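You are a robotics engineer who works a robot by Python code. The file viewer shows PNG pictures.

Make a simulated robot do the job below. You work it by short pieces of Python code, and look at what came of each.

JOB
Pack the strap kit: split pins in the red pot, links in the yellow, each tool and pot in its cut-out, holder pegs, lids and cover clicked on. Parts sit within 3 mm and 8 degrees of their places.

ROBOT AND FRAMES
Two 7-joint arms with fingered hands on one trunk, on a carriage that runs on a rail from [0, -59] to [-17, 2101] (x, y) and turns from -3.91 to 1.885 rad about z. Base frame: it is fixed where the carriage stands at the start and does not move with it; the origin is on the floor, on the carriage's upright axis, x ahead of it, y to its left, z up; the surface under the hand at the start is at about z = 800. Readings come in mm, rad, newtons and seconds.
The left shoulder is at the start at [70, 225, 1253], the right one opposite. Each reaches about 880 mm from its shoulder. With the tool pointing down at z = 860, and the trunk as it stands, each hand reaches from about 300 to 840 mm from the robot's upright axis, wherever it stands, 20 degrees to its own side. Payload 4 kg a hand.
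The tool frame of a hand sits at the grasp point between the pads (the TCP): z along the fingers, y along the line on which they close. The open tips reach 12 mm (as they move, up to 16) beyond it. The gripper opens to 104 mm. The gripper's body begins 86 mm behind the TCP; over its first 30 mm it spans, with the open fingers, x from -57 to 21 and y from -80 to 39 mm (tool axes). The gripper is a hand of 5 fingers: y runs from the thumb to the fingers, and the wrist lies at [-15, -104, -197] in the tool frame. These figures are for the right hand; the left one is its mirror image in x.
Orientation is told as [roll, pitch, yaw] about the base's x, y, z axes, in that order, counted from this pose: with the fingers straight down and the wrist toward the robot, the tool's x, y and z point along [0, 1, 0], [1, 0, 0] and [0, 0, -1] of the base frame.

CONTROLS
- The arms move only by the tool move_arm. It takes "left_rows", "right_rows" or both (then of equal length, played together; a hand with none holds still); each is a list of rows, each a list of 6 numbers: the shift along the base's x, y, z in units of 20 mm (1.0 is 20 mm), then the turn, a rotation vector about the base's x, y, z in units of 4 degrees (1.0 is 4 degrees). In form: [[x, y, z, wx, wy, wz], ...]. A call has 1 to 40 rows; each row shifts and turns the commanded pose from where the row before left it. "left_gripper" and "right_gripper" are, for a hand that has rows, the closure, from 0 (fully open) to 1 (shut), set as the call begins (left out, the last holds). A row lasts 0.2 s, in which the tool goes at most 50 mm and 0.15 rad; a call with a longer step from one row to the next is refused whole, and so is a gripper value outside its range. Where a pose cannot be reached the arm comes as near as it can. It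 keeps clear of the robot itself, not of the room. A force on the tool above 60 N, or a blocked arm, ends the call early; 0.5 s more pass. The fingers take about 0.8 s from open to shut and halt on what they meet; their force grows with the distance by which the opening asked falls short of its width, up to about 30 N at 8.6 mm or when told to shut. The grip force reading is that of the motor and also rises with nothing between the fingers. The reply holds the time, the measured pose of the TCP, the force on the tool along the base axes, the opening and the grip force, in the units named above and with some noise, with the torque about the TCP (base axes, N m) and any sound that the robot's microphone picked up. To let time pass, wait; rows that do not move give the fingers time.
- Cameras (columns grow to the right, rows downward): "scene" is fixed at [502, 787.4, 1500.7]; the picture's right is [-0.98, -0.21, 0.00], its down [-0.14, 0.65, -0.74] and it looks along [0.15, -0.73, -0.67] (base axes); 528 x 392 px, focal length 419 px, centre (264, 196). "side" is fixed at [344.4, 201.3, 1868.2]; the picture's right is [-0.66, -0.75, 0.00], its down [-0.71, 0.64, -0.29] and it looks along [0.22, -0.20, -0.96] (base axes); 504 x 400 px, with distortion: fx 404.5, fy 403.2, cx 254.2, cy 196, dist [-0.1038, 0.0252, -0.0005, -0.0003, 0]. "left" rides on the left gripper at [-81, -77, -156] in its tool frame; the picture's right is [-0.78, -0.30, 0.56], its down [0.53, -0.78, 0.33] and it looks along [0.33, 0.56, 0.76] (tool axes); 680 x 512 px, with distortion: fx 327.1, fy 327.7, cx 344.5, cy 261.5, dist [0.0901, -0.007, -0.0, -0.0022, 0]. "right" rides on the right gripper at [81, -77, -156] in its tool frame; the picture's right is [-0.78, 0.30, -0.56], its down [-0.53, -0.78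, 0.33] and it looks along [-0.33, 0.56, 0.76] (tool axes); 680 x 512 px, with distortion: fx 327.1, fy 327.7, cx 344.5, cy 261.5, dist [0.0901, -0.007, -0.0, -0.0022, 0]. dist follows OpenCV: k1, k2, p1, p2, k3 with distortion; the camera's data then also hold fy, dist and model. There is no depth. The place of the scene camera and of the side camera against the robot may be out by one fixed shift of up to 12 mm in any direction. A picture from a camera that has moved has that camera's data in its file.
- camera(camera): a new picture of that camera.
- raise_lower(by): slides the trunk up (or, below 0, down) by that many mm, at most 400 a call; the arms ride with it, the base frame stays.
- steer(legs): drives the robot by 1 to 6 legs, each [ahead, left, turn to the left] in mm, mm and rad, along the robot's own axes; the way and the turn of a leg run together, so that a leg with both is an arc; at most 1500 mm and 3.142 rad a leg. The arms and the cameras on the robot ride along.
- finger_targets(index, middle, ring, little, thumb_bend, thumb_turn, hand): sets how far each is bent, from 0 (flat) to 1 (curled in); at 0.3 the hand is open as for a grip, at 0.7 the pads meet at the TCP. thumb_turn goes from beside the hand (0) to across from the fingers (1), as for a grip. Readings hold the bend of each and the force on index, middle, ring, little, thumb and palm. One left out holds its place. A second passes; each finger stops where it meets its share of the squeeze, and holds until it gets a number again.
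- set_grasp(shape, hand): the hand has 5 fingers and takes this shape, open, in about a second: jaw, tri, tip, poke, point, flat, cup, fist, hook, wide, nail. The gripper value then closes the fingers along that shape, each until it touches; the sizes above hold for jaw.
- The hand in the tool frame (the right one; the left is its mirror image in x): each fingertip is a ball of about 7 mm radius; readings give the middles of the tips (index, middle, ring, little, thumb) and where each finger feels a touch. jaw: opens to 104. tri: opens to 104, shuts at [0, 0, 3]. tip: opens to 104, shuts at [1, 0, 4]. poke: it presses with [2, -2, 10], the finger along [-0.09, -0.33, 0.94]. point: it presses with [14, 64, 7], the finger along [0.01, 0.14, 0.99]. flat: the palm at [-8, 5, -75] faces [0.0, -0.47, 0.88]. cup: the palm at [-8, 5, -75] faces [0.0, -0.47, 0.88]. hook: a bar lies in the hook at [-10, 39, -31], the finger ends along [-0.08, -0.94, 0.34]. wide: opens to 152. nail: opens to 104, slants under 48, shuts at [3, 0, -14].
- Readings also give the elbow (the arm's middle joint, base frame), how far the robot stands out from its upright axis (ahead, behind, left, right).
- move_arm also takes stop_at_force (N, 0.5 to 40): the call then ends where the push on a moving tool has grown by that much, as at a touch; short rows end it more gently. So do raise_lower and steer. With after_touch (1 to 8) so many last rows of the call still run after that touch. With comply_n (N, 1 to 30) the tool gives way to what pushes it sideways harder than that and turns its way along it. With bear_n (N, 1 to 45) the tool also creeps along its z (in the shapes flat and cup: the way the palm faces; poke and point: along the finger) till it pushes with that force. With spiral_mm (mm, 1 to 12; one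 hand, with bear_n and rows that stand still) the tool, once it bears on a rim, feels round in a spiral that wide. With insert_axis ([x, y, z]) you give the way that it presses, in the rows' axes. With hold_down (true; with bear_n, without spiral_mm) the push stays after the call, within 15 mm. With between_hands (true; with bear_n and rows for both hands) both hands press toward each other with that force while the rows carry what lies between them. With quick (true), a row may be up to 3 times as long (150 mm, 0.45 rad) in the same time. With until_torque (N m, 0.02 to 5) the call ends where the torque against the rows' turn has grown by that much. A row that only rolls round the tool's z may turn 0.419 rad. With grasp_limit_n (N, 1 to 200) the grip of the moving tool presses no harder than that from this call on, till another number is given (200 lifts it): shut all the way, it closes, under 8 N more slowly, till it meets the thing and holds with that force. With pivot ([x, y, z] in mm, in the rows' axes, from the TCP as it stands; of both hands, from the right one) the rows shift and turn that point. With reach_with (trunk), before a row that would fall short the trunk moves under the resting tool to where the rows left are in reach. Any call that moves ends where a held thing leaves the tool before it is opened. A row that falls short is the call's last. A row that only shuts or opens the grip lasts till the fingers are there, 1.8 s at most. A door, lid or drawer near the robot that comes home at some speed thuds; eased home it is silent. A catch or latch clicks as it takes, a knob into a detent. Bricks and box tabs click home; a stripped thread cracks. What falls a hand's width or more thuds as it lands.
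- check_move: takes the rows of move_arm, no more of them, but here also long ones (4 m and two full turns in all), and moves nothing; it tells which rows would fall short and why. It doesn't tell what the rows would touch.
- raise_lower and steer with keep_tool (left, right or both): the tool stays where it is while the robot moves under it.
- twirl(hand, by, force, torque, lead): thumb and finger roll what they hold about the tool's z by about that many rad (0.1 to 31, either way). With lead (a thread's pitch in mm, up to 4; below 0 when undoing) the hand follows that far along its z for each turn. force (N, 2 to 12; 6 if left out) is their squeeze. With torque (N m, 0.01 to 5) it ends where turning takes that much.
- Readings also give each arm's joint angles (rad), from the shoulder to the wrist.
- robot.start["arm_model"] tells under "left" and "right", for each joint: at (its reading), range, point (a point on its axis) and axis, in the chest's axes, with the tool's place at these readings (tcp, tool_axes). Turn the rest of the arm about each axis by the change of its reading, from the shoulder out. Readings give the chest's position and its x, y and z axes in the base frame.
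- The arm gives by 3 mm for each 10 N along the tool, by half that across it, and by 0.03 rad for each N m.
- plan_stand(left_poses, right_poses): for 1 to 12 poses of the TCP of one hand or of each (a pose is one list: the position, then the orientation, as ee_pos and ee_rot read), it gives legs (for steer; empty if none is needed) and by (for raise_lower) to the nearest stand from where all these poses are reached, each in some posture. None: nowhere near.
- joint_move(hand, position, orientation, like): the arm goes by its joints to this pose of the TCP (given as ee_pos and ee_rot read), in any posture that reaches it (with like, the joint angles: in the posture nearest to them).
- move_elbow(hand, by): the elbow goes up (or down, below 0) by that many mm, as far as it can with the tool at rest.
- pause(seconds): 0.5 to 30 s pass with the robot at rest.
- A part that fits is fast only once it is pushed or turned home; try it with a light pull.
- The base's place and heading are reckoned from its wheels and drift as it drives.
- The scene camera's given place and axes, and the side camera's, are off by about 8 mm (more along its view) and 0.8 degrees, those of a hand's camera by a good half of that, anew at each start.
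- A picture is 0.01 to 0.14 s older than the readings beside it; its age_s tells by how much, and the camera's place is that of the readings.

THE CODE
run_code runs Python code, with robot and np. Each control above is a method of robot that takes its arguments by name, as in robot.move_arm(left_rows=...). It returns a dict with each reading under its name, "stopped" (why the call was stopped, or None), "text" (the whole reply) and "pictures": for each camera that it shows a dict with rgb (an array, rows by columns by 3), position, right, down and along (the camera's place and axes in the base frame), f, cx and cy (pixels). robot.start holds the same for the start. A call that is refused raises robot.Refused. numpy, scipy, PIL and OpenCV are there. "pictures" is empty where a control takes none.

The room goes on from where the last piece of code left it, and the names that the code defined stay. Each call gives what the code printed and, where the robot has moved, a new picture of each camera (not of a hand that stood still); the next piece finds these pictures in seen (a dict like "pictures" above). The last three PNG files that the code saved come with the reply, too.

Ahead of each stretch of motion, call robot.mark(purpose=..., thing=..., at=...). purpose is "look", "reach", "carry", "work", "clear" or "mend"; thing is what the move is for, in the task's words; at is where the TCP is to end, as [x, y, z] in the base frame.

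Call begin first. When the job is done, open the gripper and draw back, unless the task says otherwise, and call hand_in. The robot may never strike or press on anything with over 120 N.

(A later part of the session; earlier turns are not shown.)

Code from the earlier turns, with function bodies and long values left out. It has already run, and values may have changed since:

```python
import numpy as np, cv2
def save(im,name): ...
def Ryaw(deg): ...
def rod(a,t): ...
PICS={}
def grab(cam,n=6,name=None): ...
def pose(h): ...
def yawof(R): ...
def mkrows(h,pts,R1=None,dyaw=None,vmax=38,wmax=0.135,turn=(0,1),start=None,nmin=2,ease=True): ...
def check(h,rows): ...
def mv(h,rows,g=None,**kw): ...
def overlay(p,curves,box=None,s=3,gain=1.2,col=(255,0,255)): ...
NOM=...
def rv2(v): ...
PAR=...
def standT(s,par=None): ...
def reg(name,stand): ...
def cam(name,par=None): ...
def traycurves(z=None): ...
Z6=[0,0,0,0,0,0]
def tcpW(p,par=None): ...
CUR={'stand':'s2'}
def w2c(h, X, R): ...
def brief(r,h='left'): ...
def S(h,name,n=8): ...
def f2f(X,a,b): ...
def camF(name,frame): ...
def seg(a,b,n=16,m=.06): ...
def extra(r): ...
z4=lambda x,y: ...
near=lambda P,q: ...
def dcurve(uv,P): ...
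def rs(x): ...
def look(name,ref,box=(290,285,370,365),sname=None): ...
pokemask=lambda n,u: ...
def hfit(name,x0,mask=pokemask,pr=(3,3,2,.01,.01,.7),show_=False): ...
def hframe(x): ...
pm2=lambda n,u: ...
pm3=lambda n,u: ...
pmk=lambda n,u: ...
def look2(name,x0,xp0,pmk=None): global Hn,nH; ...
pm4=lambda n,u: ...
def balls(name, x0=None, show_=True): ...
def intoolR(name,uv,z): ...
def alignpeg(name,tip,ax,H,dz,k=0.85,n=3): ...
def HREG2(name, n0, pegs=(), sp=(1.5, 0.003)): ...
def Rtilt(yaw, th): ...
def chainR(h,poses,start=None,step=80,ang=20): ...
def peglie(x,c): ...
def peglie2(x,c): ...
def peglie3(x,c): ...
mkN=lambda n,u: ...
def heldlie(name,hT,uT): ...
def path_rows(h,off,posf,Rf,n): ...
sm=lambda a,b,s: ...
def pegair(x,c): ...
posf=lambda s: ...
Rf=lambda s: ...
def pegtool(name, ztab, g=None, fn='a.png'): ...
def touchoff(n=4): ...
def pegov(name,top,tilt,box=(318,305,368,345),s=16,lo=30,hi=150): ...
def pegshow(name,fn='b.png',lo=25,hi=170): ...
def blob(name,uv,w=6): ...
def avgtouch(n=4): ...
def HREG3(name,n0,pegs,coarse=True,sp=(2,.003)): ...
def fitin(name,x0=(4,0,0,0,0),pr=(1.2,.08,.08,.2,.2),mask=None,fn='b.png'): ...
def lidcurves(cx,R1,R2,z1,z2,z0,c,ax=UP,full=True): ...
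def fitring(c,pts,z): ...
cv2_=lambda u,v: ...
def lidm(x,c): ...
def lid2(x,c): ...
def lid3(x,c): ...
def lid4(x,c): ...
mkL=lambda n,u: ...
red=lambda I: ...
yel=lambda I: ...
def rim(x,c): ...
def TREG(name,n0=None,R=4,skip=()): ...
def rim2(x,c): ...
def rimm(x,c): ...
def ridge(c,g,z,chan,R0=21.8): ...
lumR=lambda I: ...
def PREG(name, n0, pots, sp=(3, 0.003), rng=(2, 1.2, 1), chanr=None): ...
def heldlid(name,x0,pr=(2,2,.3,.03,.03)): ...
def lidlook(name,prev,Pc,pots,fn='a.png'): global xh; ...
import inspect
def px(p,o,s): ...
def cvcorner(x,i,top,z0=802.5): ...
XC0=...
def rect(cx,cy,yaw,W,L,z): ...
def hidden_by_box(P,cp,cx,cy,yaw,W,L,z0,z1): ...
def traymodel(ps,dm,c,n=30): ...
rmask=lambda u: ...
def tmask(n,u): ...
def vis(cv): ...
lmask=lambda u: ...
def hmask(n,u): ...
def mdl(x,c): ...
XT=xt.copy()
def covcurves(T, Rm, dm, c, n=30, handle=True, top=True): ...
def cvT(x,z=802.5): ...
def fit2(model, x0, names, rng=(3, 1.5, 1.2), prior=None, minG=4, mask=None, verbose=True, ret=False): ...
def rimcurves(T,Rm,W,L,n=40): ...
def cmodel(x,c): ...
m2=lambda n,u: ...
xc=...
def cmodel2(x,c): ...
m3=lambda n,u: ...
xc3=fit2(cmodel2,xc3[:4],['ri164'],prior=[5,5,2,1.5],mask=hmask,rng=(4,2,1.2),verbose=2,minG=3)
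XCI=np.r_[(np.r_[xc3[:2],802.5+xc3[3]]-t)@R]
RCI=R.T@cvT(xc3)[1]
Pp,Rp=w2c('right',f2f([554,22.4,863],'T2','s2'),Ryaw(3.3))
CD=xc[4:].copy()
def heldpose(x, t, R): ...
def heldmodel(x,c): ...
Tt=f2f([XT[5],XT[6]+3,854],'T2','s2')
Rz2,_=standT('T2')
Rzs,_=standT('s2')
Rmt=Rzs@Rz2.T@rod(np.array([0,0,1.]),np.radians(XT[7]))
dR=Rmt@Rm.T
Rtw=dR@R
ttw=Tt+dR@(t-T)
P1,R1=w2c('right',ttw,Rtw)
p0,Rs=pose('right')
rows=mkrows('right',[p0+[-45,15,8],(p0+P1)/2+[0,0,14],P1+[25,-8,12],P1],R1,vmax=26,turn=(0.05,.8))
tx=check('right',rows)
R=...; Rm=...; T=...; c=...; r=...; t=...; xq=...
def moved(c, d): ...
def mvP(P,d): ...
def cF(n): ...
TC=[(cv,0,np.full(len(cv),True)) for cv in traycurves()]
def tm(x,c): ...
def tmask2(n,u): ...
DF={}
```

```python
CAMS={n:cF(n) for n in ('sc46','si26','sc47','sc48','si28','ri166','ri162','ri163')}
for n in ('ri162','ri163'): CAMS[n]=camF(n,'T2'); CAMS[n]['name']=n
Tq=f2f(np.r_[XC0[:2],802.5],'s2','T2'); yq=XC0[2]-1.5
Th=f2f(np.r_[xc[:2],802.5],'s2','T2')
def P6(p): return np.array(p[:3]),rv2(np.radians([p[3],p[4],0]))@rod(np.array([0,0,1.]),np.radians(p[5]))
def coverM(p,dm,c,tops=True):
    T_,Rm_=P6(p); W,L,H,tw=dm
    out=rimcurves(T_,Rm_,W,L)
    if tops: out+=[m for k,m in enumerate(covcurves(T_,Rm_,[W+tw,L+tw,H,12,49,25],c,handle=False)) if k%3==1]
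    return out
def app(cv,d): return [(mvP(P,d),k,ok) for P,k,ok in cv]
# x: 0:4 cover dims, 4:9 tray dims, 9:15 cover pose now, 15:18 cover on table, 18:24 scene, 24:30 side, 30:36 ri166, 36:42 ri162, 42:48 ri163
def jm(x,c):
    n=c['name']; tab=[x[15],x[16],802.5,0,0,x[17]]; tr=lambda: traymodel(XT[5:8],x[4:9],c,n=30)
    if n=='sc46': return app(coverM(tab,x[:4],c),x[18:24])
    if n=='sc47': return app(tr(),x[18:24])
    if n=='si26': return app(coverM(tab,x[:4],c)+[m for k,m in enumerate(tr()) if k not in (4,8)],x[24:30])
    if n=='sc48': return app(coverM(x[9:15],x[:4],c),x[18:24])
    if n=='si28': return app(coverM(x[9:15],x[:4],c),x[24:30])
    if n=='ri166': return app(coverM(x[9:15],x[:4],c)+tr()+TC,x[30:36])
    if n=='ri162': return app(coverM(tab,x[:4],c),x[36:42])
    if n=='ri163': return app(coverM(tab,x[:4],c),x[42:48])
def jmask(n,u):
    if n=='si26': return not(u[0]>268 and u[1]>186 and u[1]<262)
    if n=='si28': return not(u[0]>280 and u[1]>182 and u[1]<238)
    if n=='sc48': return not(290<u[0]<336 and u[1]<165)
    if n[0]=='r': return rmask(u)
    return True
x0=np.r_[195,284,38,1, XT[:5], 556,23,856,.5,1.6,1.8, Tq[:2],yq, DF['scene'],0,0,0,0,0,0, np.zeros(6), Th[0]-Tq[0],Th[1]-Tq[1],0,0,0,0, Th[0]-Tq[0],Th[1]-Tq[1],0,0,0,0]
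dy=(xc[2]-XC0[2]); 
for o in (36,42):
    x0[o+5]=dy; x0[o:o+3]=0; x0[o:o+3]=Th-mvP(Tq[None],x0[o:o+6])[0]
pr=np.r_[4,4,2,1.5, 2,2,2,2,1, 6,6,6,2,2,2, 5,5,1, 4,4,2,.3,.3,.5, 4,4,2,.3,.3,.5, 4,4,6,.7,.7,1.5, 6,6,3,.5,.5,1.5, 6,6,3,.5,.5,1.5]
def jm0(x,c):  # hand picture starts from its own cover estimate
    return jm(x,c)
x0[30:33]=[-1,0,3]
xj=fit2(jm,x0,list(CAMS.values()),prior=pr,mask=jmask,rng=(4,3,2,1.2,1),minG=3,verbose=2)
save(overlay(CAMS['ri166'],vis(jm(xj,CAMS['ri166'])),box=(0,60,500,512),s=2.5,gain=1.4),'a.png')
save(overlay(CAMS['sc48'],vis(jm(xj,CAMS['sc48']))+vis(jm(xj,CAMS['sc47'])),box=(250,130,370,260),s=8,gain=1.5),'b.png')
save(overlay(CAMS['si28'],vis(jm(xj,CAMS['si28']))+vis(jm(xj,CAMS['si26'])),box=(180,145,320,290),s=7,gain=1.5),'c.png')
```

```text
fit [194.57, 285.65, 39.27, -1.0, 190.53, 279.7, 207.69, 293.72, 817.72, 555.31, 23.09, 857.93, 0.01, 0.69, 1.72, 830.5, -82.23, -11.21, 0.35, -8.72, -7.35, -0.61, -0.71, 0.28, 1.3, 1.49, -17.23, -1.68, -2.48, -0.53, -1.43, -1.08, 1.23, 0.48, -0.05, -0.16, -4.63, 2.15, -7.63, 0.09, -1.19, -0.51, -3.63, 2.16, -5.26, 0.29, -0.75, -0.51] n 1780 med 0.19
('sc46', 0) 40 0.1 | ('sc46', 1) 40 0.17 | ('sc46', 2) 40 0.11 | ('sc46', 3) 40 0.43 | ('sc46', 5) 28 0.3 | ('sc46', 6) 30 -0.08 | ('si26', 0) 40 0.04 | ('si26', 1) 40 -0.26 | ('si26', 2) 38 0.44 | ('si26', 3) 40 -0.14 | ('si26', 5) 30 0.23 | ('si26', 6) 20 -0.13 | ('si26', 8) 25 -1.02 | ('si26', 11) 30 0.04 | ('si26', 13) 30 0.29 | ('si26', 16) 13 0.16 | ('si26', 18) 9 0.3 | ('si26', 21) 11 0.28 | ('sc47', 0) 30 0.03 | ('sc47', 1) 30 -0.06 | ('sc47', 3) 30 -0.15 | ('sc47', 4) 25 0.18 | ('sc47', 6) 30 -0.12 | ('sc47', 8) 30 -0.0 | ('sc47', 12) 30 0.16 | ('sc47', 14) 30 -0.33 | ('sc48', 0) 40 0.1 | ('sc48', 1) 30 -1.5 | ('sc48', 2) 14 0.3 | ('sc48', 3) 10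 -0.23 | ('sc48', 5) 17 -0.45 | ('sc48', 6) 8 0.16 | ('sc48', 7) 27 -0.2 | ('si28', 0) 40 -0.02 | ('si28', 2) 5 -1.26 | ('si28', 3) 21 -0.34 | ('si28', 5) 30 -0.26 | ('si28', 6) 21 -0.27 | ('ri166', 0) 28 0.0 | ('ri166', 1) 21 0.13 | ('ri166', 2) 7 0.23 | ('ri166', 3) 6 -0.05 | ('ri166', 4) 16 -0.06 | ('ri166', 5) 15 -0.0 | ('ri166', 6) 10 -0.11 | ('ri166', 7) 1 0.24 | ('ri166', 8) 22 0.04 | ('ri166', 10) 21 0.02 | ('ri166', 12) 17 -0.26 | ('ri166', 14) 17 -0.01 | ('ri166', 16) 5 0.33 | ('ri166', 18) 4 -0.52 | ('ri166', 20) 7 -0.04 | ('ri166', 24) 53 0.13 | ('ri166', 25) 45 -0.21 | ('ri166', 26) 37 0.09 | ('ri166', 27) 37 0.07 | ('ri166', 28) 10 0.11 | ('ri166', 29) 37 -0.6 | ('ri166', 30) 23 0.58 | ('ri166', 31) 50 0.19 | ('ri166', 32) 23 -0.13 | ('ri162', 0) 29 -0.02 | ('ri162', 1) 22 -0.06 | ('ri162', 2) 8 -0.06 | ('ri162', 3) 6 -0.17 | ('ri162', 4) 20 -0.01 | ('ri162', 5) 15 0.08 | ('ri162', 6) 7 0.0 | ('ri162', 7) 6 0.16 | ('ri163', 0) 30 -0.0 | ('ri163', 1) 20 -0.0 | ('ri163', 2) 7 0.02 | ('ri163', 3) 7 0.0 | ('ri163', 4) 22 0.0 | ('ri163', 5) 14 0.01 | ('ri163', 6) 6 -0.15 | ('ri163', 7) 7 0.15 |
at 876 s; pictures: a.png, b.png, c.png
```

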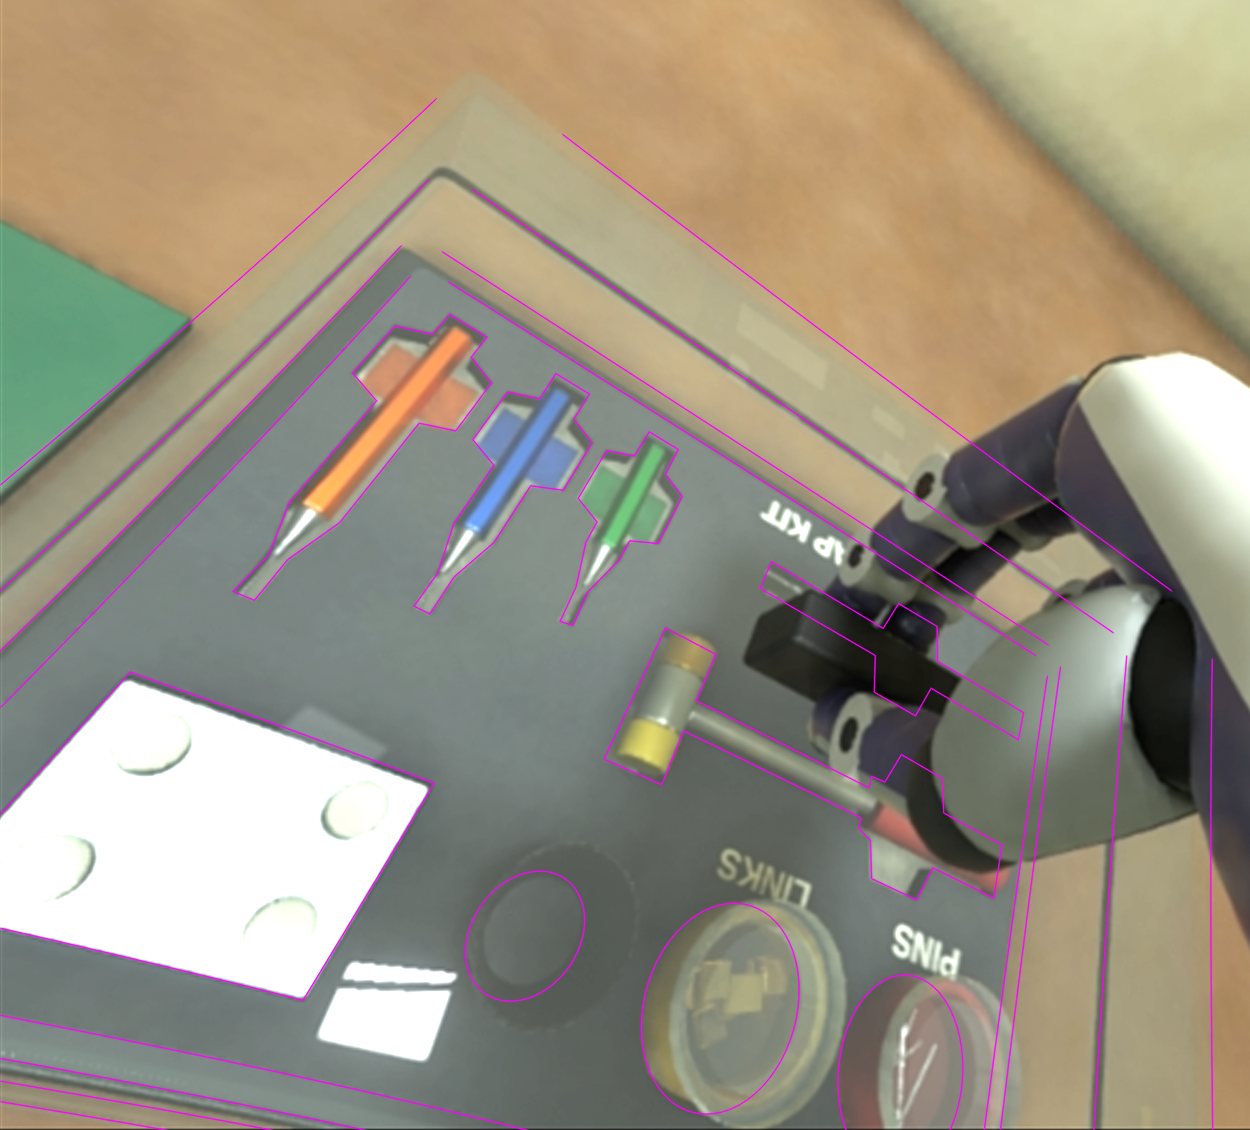

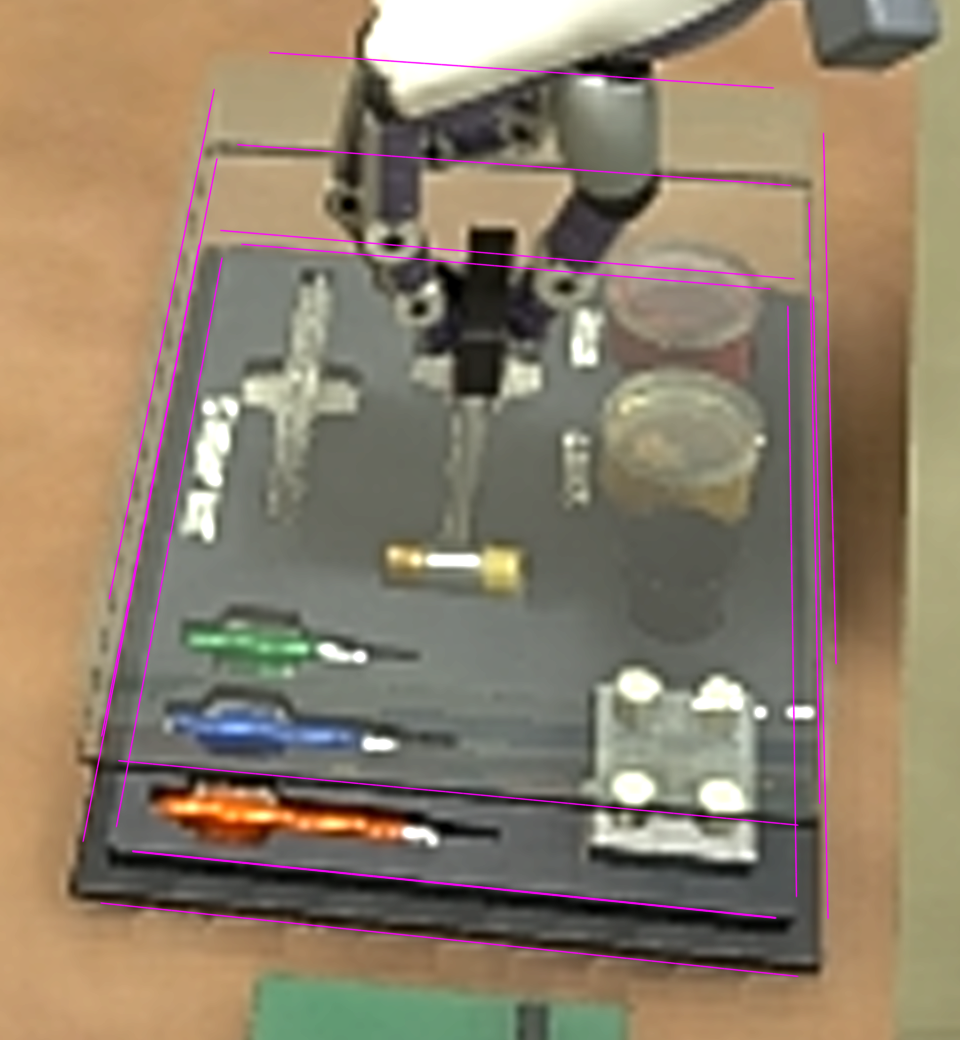

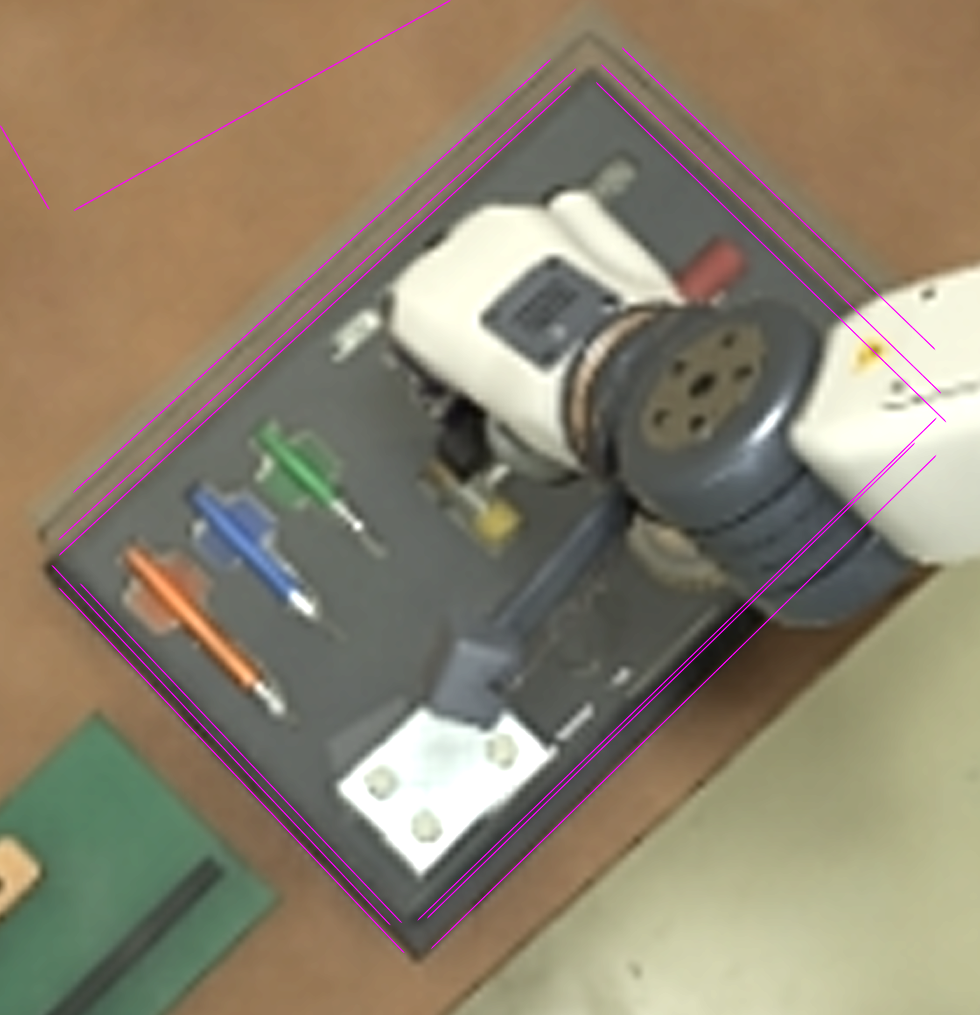

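```python
src=inspect.getsource(fit2)
src=src.replace("out.append(np.sum((proj(cams[n],M[n][ci][0][J])-uv)*nn,1))","out.append(rob(np.sum((proj(cams[n],M[n][ci][0][J])-uv)*nn,1))*wt(n,len(J)))").replace("s=least_squares(res,x,loss='cauchy',f_scale=.5)","s=least_squares(res,x)").replace("def fit2","def fit3")
rob=lambda r: np.sign(r)*.5*np.sqrt(np.log1p((r/.5)**2))
wt=lambda n,k: min(1,np.sqrt(8/k))
exec(src)
def keep(cv,idx): return [m if k in idx else (m[0],m[1],np.zeros(len(m[0]),bool)) for k,m in enumerate(cv)]
def jm(x,c):
    n=c['name']; tab=[x[15],x[16],802.5,0,0,x[17]]; tr=lambda: traymodel(XT[5:8],x[4:9],c,n=30)
    if n=='sc46': return app(coverM(tab,x[:4],c,False),x[18:24])
    if n=='sc47': return app(tr(),x[18:24])
    if n=='si26':
        b=rect(*XT[5:8],x[6],x[7],x[8]); far=[(seg(b[i],b[(i+1)%4],30,.03),0,np.full(30,True)) for i in (1,2)]
        return app(coverM(tab,x[:4],c,False)+keep(tr(),(3,15))+far,x[24:30])
    if n=='sc48': return app(keep(coverM(x[9:15],x[:4],c),(0,1,2,6)),x[18:24])
    if n=='si28': return app(keep(coverM(x[9:15],x[:4],c),(1,2,5,6)),x[24:30])
    if n=='ri166': return app(coverM(x[9:15],x[:4],c)+keep(tr(),(0,2,4,6,8))+TC[:5],x[30:36])
    if n=='ri162': return app(coverM(tab,x[:4],c),x[36:42])
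    if n=='ri163': return app(coverM(tab,x[:4],c),x[42:48])
x0[:4]=[194.5,285,39,-1]; x0[9:15]=[557,24,857,0,1,1.75]; x0[30:36]=xj[30:36]*.7
x0[18:24]=[0.5,-2,0,0,0,0]
pr=np.r_[3,3,2,1.5, 2,2,2,2,1, 6,6,6,2,2,2, 5,5,1, 4,4,2,.15,.15,.5, 4,4,2,.15,.15,.5, 4,4,6,.6,.6,1.5, 6,6,3,.5,.5,1.5, 6,6,3,.5,.5,1.5]
xj=fit3(jm,x0,list(CAMS.values()),prior=pr,mask=jmask,rng=(3,2,1.2,1),minG=2.5,verbose=2)
save(overlay(CAMS['ri166'],vis(jm(xj,CAMS['ri166'])),box=(0,60,500,512),s=2.5,gain=1.4),'a.png')
save(overlay(CAMS['sc48'],vis(jm(xj,CAMS['sc48']))+vis(jm(xj,CAMS['sc47'])),box=(250,130,370,260),s=8,gain=1.5),'b.png')
save(overlay(CAMS['si28'],vis(jm(xj,CAMS['si28']))+vis(jm(xj,CAMS['si26'])),box=(180,145,320,290),s=7,gain=1.5),'c.png')
```

```text
fit [196.16, 287.47, 38.87, -0.23, 195.46, 279.69, 208.21, 297.11, 810.24, 558.75, 22.79, 855.35, -0.03, 1.8, 2.01, 831.16, -82.26, -10.87, -2.41, 0.31, 1.89, 0.07, -0.22, -0.2, -0.65, -0.19, 0.54, -0.0, -0.03, -0.3, -1.59, -1.07, 1.6, 0.43, 0.19, -0.18, -4.14, 2.23, -5.98, 0.45, -0.67, -0.71, -3.03, 2.14, -3.75, 0.61, -0.28, -0.7] n 1338 med 0.07
('sc46', 0) 40 -0.01 | ('sc46', 1) 40 0.06 | ('sc46', 2) 40 0.0 | ('sc46', 3) 40 -0.02 | ('si26', 0) 40 0.03 | ('si26', 1) 40 0.02 | ('si26', 2) 40 -0.02 | ('si26', 3) 40 0.11 | ('si26', 7) 30 0.09 | ('si26', 19) 10 -0.14 | ('si26', 20) 30 0.12 | ('si26', 21) 19 0.13 | ('sc47', 0) 30 0.14 | ('sc47', 1) 30 0.02 | ('sc47', 3) 30 -0.24 | ('sc47', 4) 26 -0.04 | ('sc47', 8) 30 -0.1 | ('sc47', 12) 14 0.23 | ('sc48', 0) 40 -0.04 | ('sc48', 1) 6 0.41 | ('sc48', 2) 15 0.01 | ('sc48', 6) 9 -0.25 | ('si28', 1) 36 0.02 | ('si28', 2) 27 0.2 | ('si28', 5) 30 -0.17 | ('si28', 6) 24 -0.13 | ('ri166', 0) 28 0.1 | ('ri166', 1) 21 0.02 | ('ri166', 2) 8 0.01 | ('ri166', 4) 18 -0.04 | ('ri166', 5) 15 -0.08 | ('ri166',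 6) 11 0.18 | ('ri166', 7) 3 -0.1 | ('ri166', 8) 21 -0.01 | ('ri166', 10) 20 -0.01 | ('ri166', 12) 17 0.02 | ('ri166', 16) 5 0.01 | ('ri166', 24) 53 0.04 | ('ri166', 25) 45 -0.08 | ('ri166', 26) 36 0.04 | ('ri166', 27) 37 -0.01 | ('ri166', 28) 12 0.04 | ('ri162', 0) 29 0.01 | ('ri162', 1) 22 -0.01 | ('ri162', 2) 8 -0.13 | ('ri162', 3) 6 -0.39 | ('ri162', 4) 21 -0.01 | ('ri162', 5) 15 0.01 | ('ri162', 6) 6 0.02 | ('ri162', 7) 6 0.1 | ('ri163', 0) 30 0.0 | ('ri163', 1) 21 0.01 | ('ri163', 2) 8 -0.01 | ('ri163', 3) 7 -0.11 | ('ri163', 4) 22 -0.01 | ('ri163', 5) 15 0.01 | ('ri163', 6) 10 -0.01 | ('ri163', 7) 6 0.08 |
at 876 s; pictures: a.png, b.png, c.png
```

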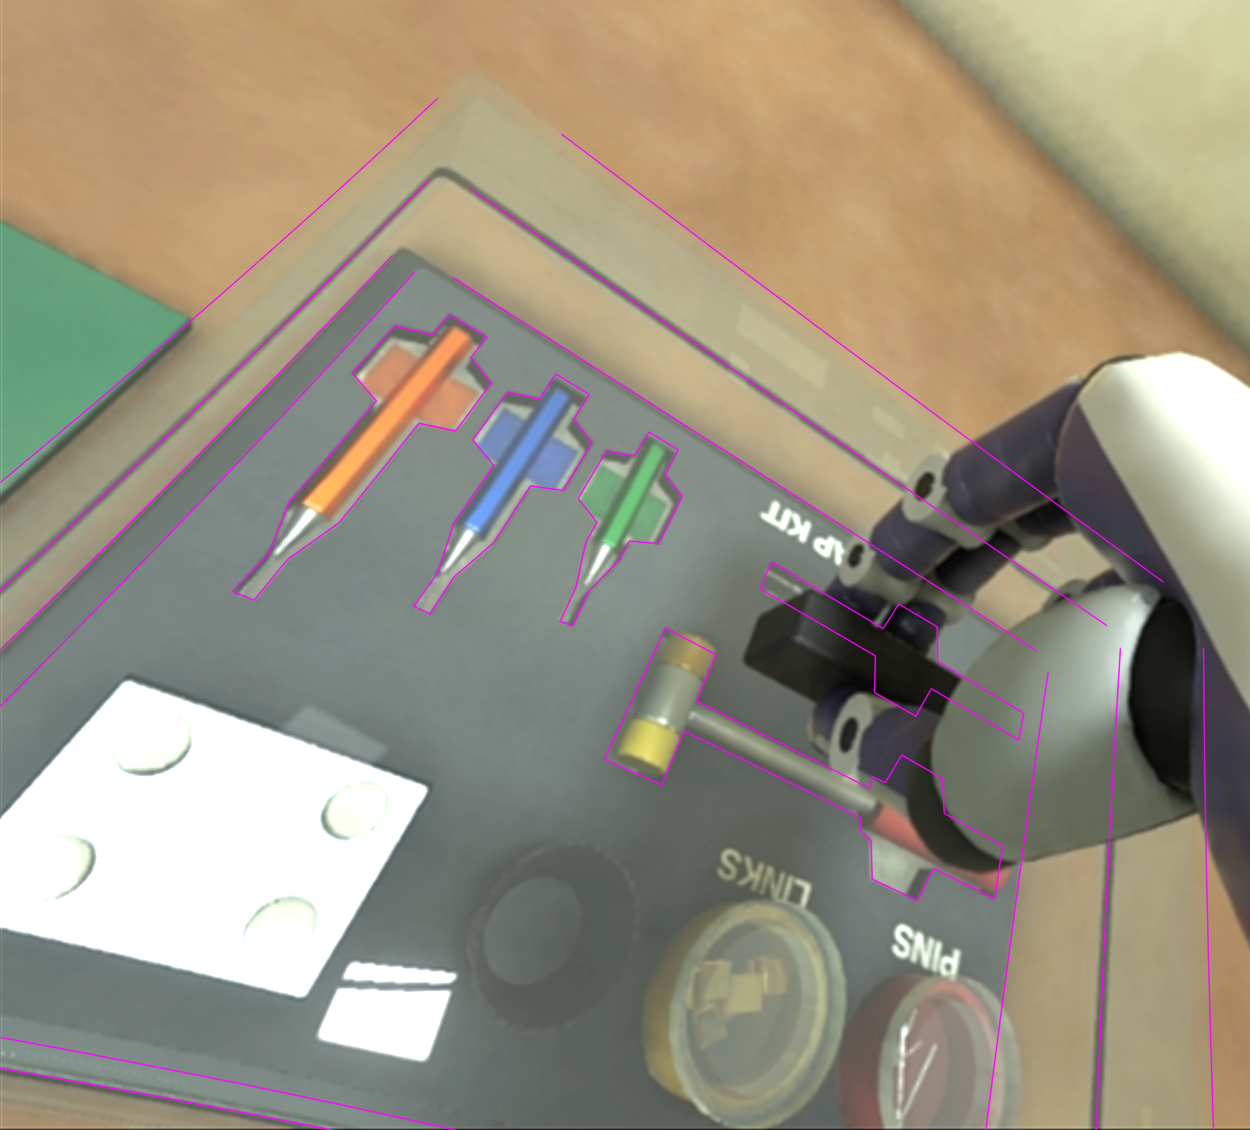

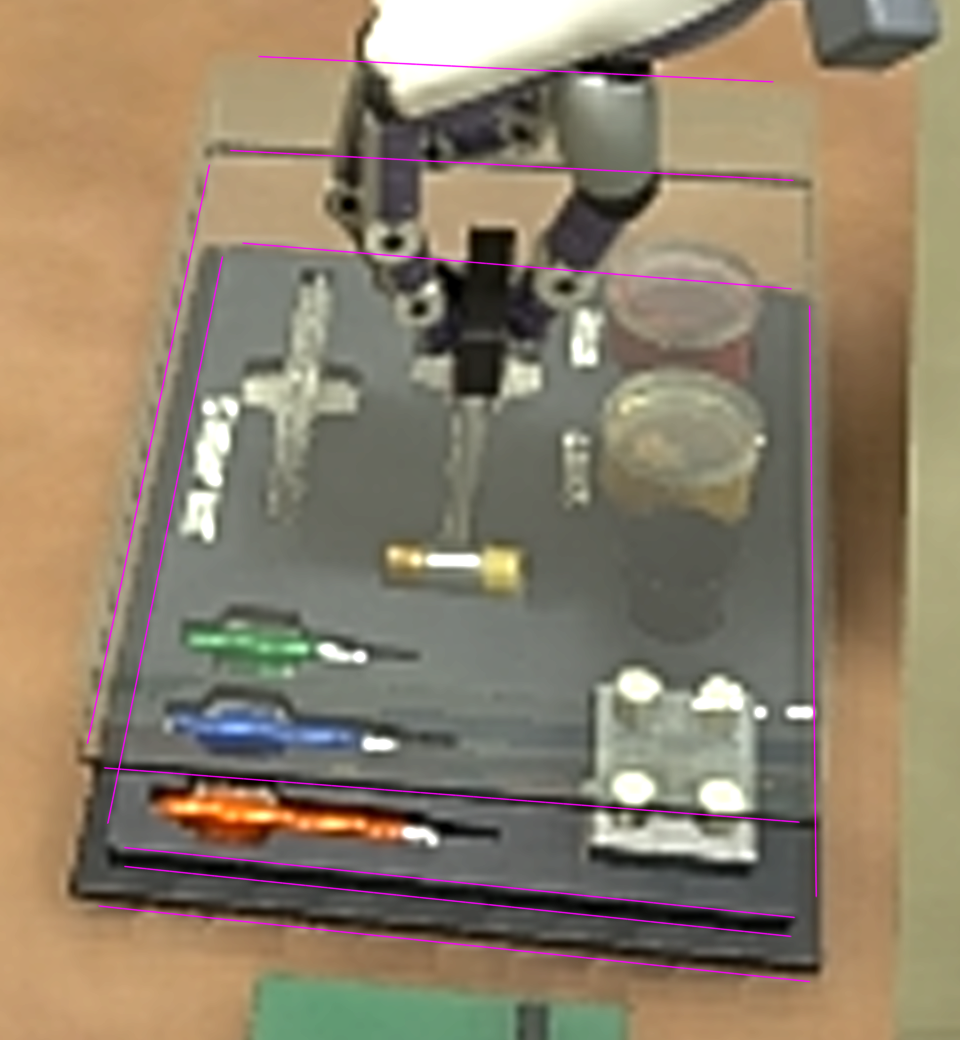

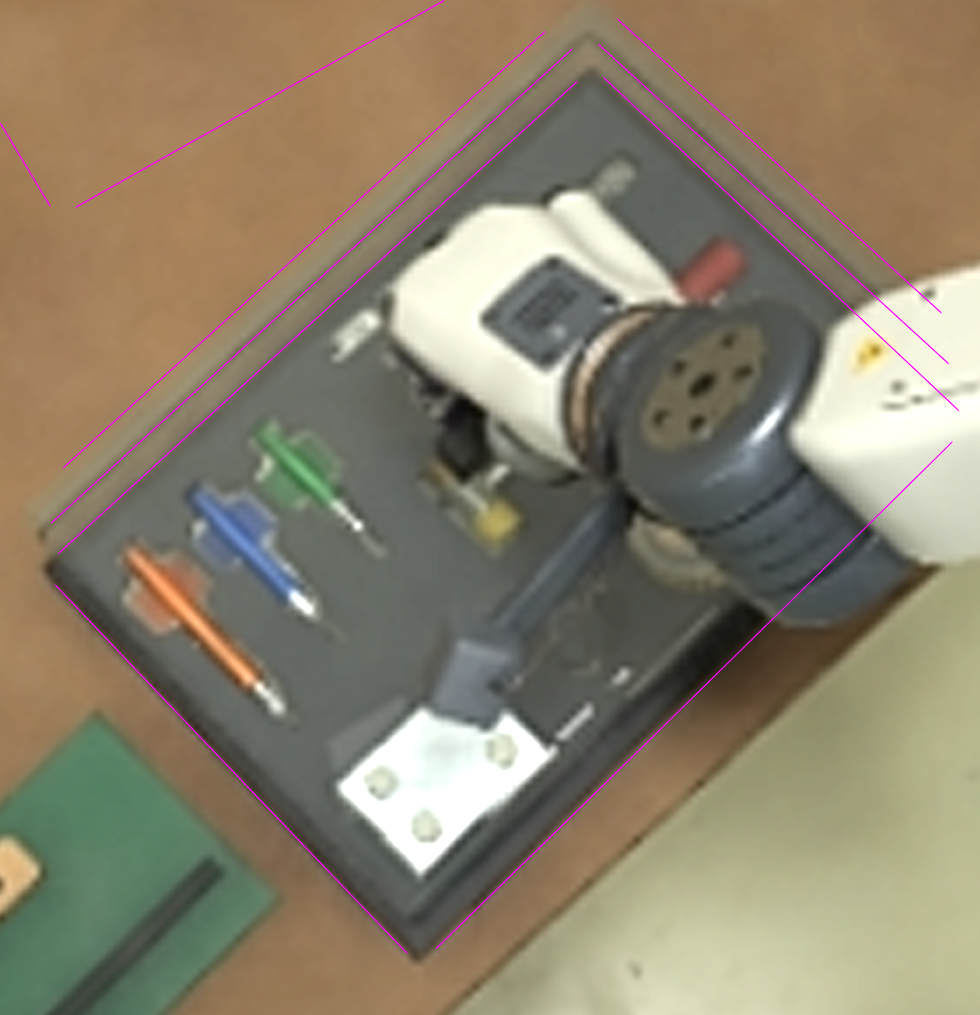

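```python
def jm(x,c):
    n=c['name']; tab=[x[15],x[16],802.5,0,0,x[17]]; tr=lambda: traymodel(XT[5:8],x[4:9],c,n=30)
    b=rect(*XT[5:8],x[6],x[7],x[8]); bt=lambda I_:[(seg(b[i],b[(i+1)%4],30,.03),0,np.full(30,True)) for i in I_]
    if n=='sc46': return app(coverM(tab,x[:4],c,False),x[18:24])
    if n=='sc47': return app(keep(tr(),(0,1,3,4,8))+bt((1,3)),x[18:24])
    if n=='si26': return app(coverM(tab,x[:4],c,False)+keep(tr(),(3,15))+bt((1,2)),x[24:30])
    if n=='sc48': return app(keep(coverM(x[9:15],x[:4],c),(0,1,2,6)),x[18:24])
    if n=='si28': return app(keep(coverM(x[9:15],x[:4],c),(1,2,5,6)),x[24:30])
    if n=='ri166': return app(coverM(x[9:15],x[:4],c)+keep(tr(),(0,2,8,12))+bt((1,))+TC[:5],x[30:36])
    if n=='ri162': return app(coverM(tab,x[:4],c),x[36:42])
    if n=='ri163': return app(coverM(tab,x[:4],c),x[42:48])
x1=xj.copy(); x1[4:9]=XT[:5]; x1[18:24]=[-.5,-1,0,0,0,0]; x1[24:30]=[0,0,0,0,0,-.2]; x1[9]=557.5
xj2=fit3(jm,x1,list(CAMS.values()),prior=pr,mask=jmask,rng=(2,1.2,1),minG=2.5,verbose=2)
save(overlay(CAMS['ri166'],vis(jm(xj2,CAMS['ri166'])),box=(0,60,500,512),s=2.5,gain=1.4),'a.png')
save(overlay(CAMS['sc48'],vis(jm(xj2,CAMS['sc48']))+vis(jm(xj2,CAMS['sc47'])),box=(250,130,370,260),s=8,gain=1.5),'b.png')
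```

```text
fit [196.57, 287.79, 38.93, -0.25, 189.68, 279.71, 207.39, 297.27, 809.83, 557.33, 22.54, 855.86, 0.07, 1.32, 1.89, 829.63, -83.13, -11.09, 0.59, -2.21, -0.66, -0.02, -0.15, -0.18, -0.18, -0.05, 1.23, -0.01, -0.05, -0.09, -1.71, -1.15, 1.51, 0.56, 0.29, -0.12, -2.86, 2.01, -6.87, 0.34, -0.72, -0.5, -1.75, 1.9, -4.18, 0.56, -0.28, -0.49] n 1396 med 0.06
('sc46', 0) 40 -0.01 | ('sc46', 1) 40 0.06 | ('sc46', 2) 40 0.02 | ('sc46', 3) 40 0.05 | ('si26', 0) 40 -0.01 | ('si26', 1) 40 0.02 | ('si26', 2) 40 -0.06 | ('si26', 3) 40 0.03 | ('si26', 7) 30 0.06 | ('si26', 19) 10 0.06 | ('si26', 20) 30 0.09 | ('si26', 21) 19 0.13 | ('sc47', 0) 30 0.15 | ('sc47', 1) 30 -0.03 | ('sc47', 3) 30 -0.23 | ('sc47', 4) 25 0.03 | ('sc47', 8) 30 -0.04 | ('sc47', 16) 30 -0.02 | ('sc47', 17) 30 -0.03 | ('sc48', 0) 40 0.05 | ('sc48', 1) 6 -0.02 | ('sc48', 2) 14 0.02 | ('sc48', 6) 9 -0.17 | ('si28', 1) 35 0.05 | ('si28', 2) 27 0.13 | ('si28', 5) 30 -0.13 | ('si28', 6) 24 -0.17 | ('ri166', 0) 28 0.04 | ('ri166', 1) 21 0.06 | ('ri166', 2) 7 0.03 | ('ri166', 4) 20 -0.08 | ('ri166', 5) 15 -0.03 | ('ri166', 6) 10 0.07 | ('ri166', 7) 1 0.0 | ('ri166', 8) 22 -0.01 | ('ri166', 10) 20 -0.01 | ('ri166', 16) 5 0.04 | ('ri166', 20) 7 -0.07 | ('ri166', 24) 18 -0.04 | ('ri166', 25) 53 0.03 | ('ri166', 26) 49 -0.1 | ('ri166', 27) 41 0.03 | ('ri166', 28) 38 -0.03 | ('ri166', 29) 10 0.2 | ('ri162', 0) 29 0.03 | ('ri162', 1) 22 -0.05 | ('ri162', 2) 8 -0.1 | ('ri162', 3) 6 -0.35 | ('ri162', 4) 21 -0.02 | ('ri162', 5) 15 0.01 | ('ri162', 6) 6 0.12 | ('ri162', 7) 6 0.07 | ('ri163', 0) 30 0.01 | ('ri163', 1) 21 -0.02 | ('ri163', 2) 8 0.01 | ('ri163', 3) 7 -0.11 | ('ri163', 4) 22 -0.02 | ('ri163', 5) 15 0.01 | ('ri163', 6) 10 0.02 | ('ri163', 7) 6 0.1 |
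at 876 s; pictures: a.png, b.png
```

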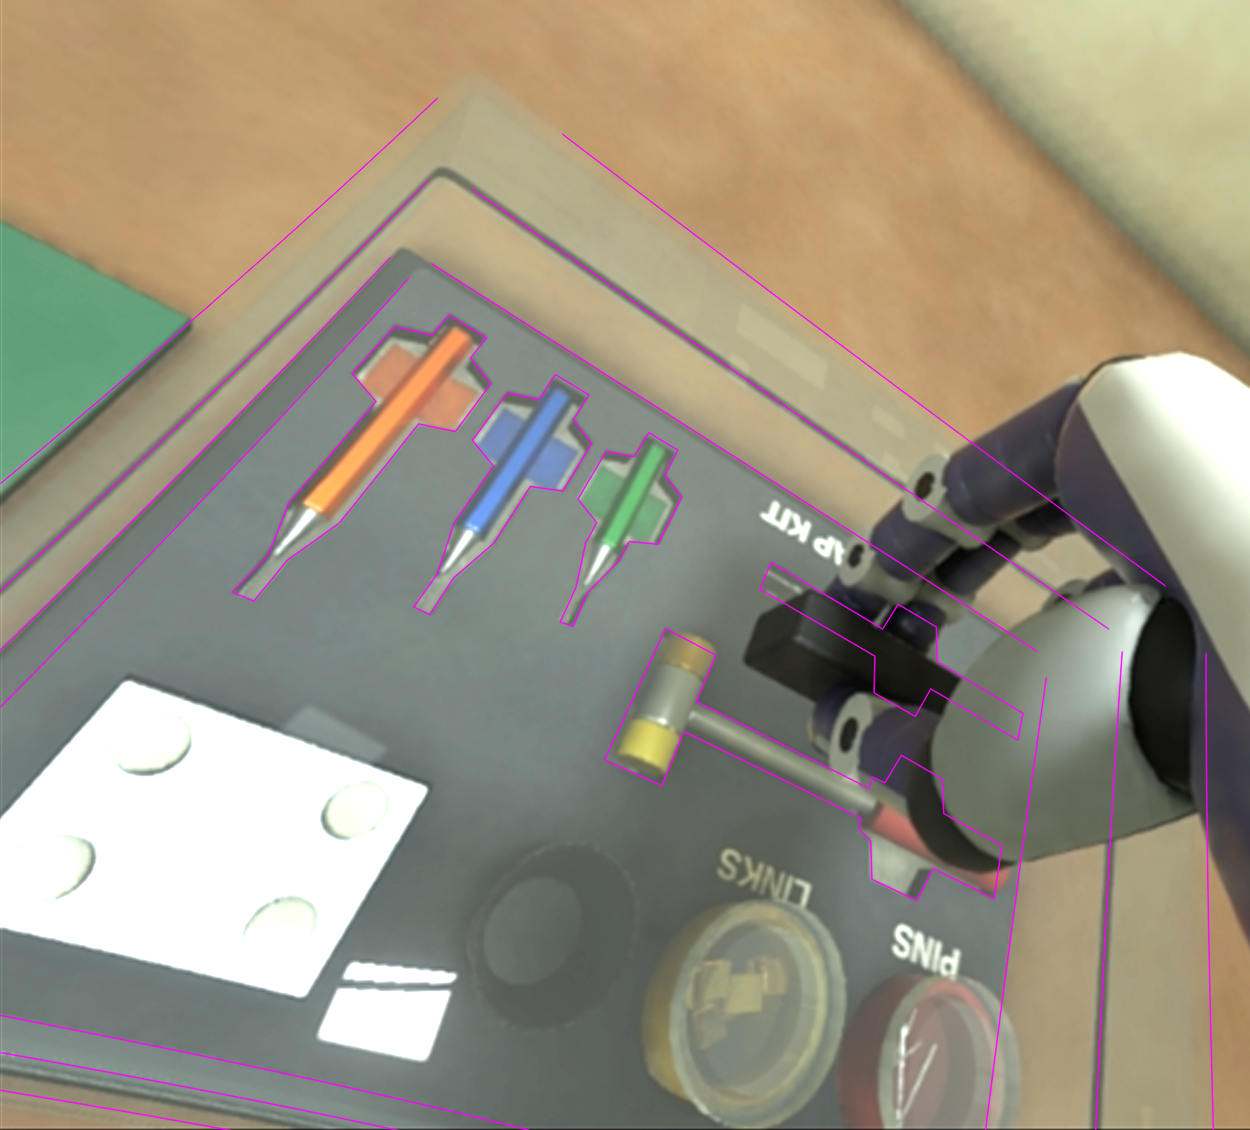

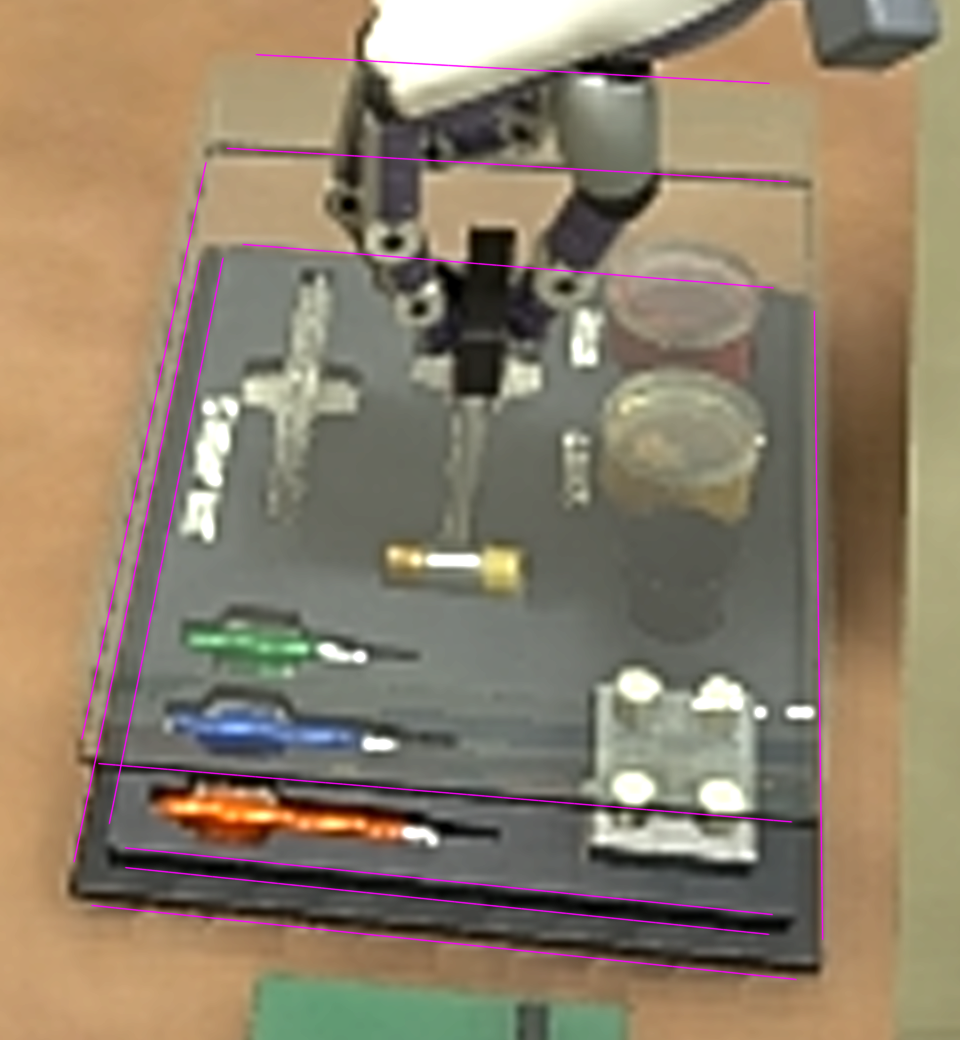

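```python
XJ=xj2.copy(); Rz,_=standT('T2')
def covmove(p,zt,frac=1.,n=None):
    T_,Rm_=P6(p); Tt=np.array([XT[5],XT[6],zt]); dR=rod(np.array([0,0,1.]),np.radians(XT[7]))@Rm_.T
    p0,Rs=pose('right'); g=Rm_@np.array([0,0,54.]); d=(Tt-T_+dR@g-g)@Rz
    return p0+d,Rz.T@dR@Rz@Rs
P1,R1=covmove(XJ[9:15],823.5); p0,Rs=pose('right'); print((P1-p0).round(1))
rows=mkrows('right',[p0+(P1-p0)*[.9,.9,.3],P1],R1,vmax=6,turn=(0,.4)); print(len(rows))
r=mv('right',rows+[Z6,Z6],stop_at_force=2); brief(r,'right'); print(extra(r))
def covlook(k,p0_,d0):
    nr,ns,ni='ri%d'%k,'sc%d'%(k-118),'si%d'%(k-138)
    S('right',nr,12); PAR['n_'+nr]=PAR['n_ri156'].copy(); grab('scene',20,ns); reg(ns,'s2'); grab('side',20,ni); reg(ni,'s2')
    return covfit(k,p0_,d0)
def covfit(k,p0_,d0,rng=(2.5,1.5,1),rims=(0,1,2),show=True):
    nr,ns,ni='ri%d'%k,'sc%d'%(k-118),'si%d'%(k-138); C=[cF(n) for n in (nr,ns,ni)]
    def m(x,c):
        n=c['name']; b=rect(*XT[5:8],XJ[6],XJ[7],XJ[8]); tr=traymodel(XT[5:8],XJ[4:9],c,n=30); cv=coverM(x[:6],XJ[:4],c)
        if n==ns: return app(keep(cv,(0,2,6,5)),XJ[18:24])
        if n==ni: return app(keep(cv,(5,6)),XJ[24:30])
        return app(keep(cv,tuple(rims)+(4,5,6))+TC[:5]+keep(tr,(12,)),x[6:12])
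    def mk(n,u):
        if n==ni: return not(u[0]>280 and u[1]>182 and u[1]<238)
        if n==ns: return not(290<u[0]<336 and u[1]<175)
        return rmask(u)
    x=fit3(m,np.r_[p0_,d0],C,prior=[3,3,3,1,1,1,3,3,3,.4,.4,.5],mask=mk,rng=rng,minG=2.5,verbose=2)
    print('cover-tray',(x[:6]-[XT[5],XT[6],XJ[8],0,0,XT[7]]).round(2))
    if show:
        save(overlay(C[0],vis(m(x,C[0])),box=(0,60,500,512),s=2.5,gain=1.4),'a.png')
        save(overlay(C[1],vis(m(x,C[1])),box=(250,135,370,260),s=8,gain=1.5),'b.png')
        save(overlay(C[0],[],box=(0,60,500,512),s=2.5,gain=1.6),'c.png')
    return x
xk=covlook(167,[XT[5],XT[6],823.5,0,0,XT[7]],XJ[30:36])
```

```text
[ -4.4  -0.2 -32.3]
7
878.1 stop None | pos [546.8, 26.1, 874.7] w 7.9 g 20.0 ff [10.4, 7.9, 18.4] dist 25.2 tips [8.8, 9.3, 3.8] [0.0, -14.2, 1.5] F [-0.46, -0.22, -2.18] touch [[8.4, 5.0, 4.2], [-6.9, 4.9, 2.3], None, None, [1.3, -8.6, 3.2]] {}
[]
fit [554.59, 22.24, 821.24, -0.47, -0.5, 0.7, -2.37, -0.63, 2.61, 0.7, 0.2, -0.19] n 410 med 0.12
('ri167', 0) 28 0.01 | ('ri167', 1) 21 0.0 | ('ri167', 2) 6 -0.08 | ('ri167', 4) 21 -0.03 | ('ri167', 5) 15 0.06 | ('ri167', 6) 12 0.1 | ('ri167', 8) 54 0.01 | ('ri167', 9) 44 -0.06 | ('ri167', 10) 38 0.04 | ('ri167', 11) 28 0.04 | ('ri167', 12) 7 0.08 | ('ri167', 25) 6 -0.06 | ('sc49', 0) 40 0.18 | ('sc49', 2) 12 -0.01 | ('sc49', 5) 19 -0.27 | ('sc49', 6) 9 -0.21 | ('si29', 5) 30 -0.02 | ('si29', 6) 20 -0.19 | 
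cover-tray [ 0.47 -0.15 11.42 -0.47 -0.5  -1.19]
at 878 s; pictures: scene, right, side, a.png, b.png, c.png
```

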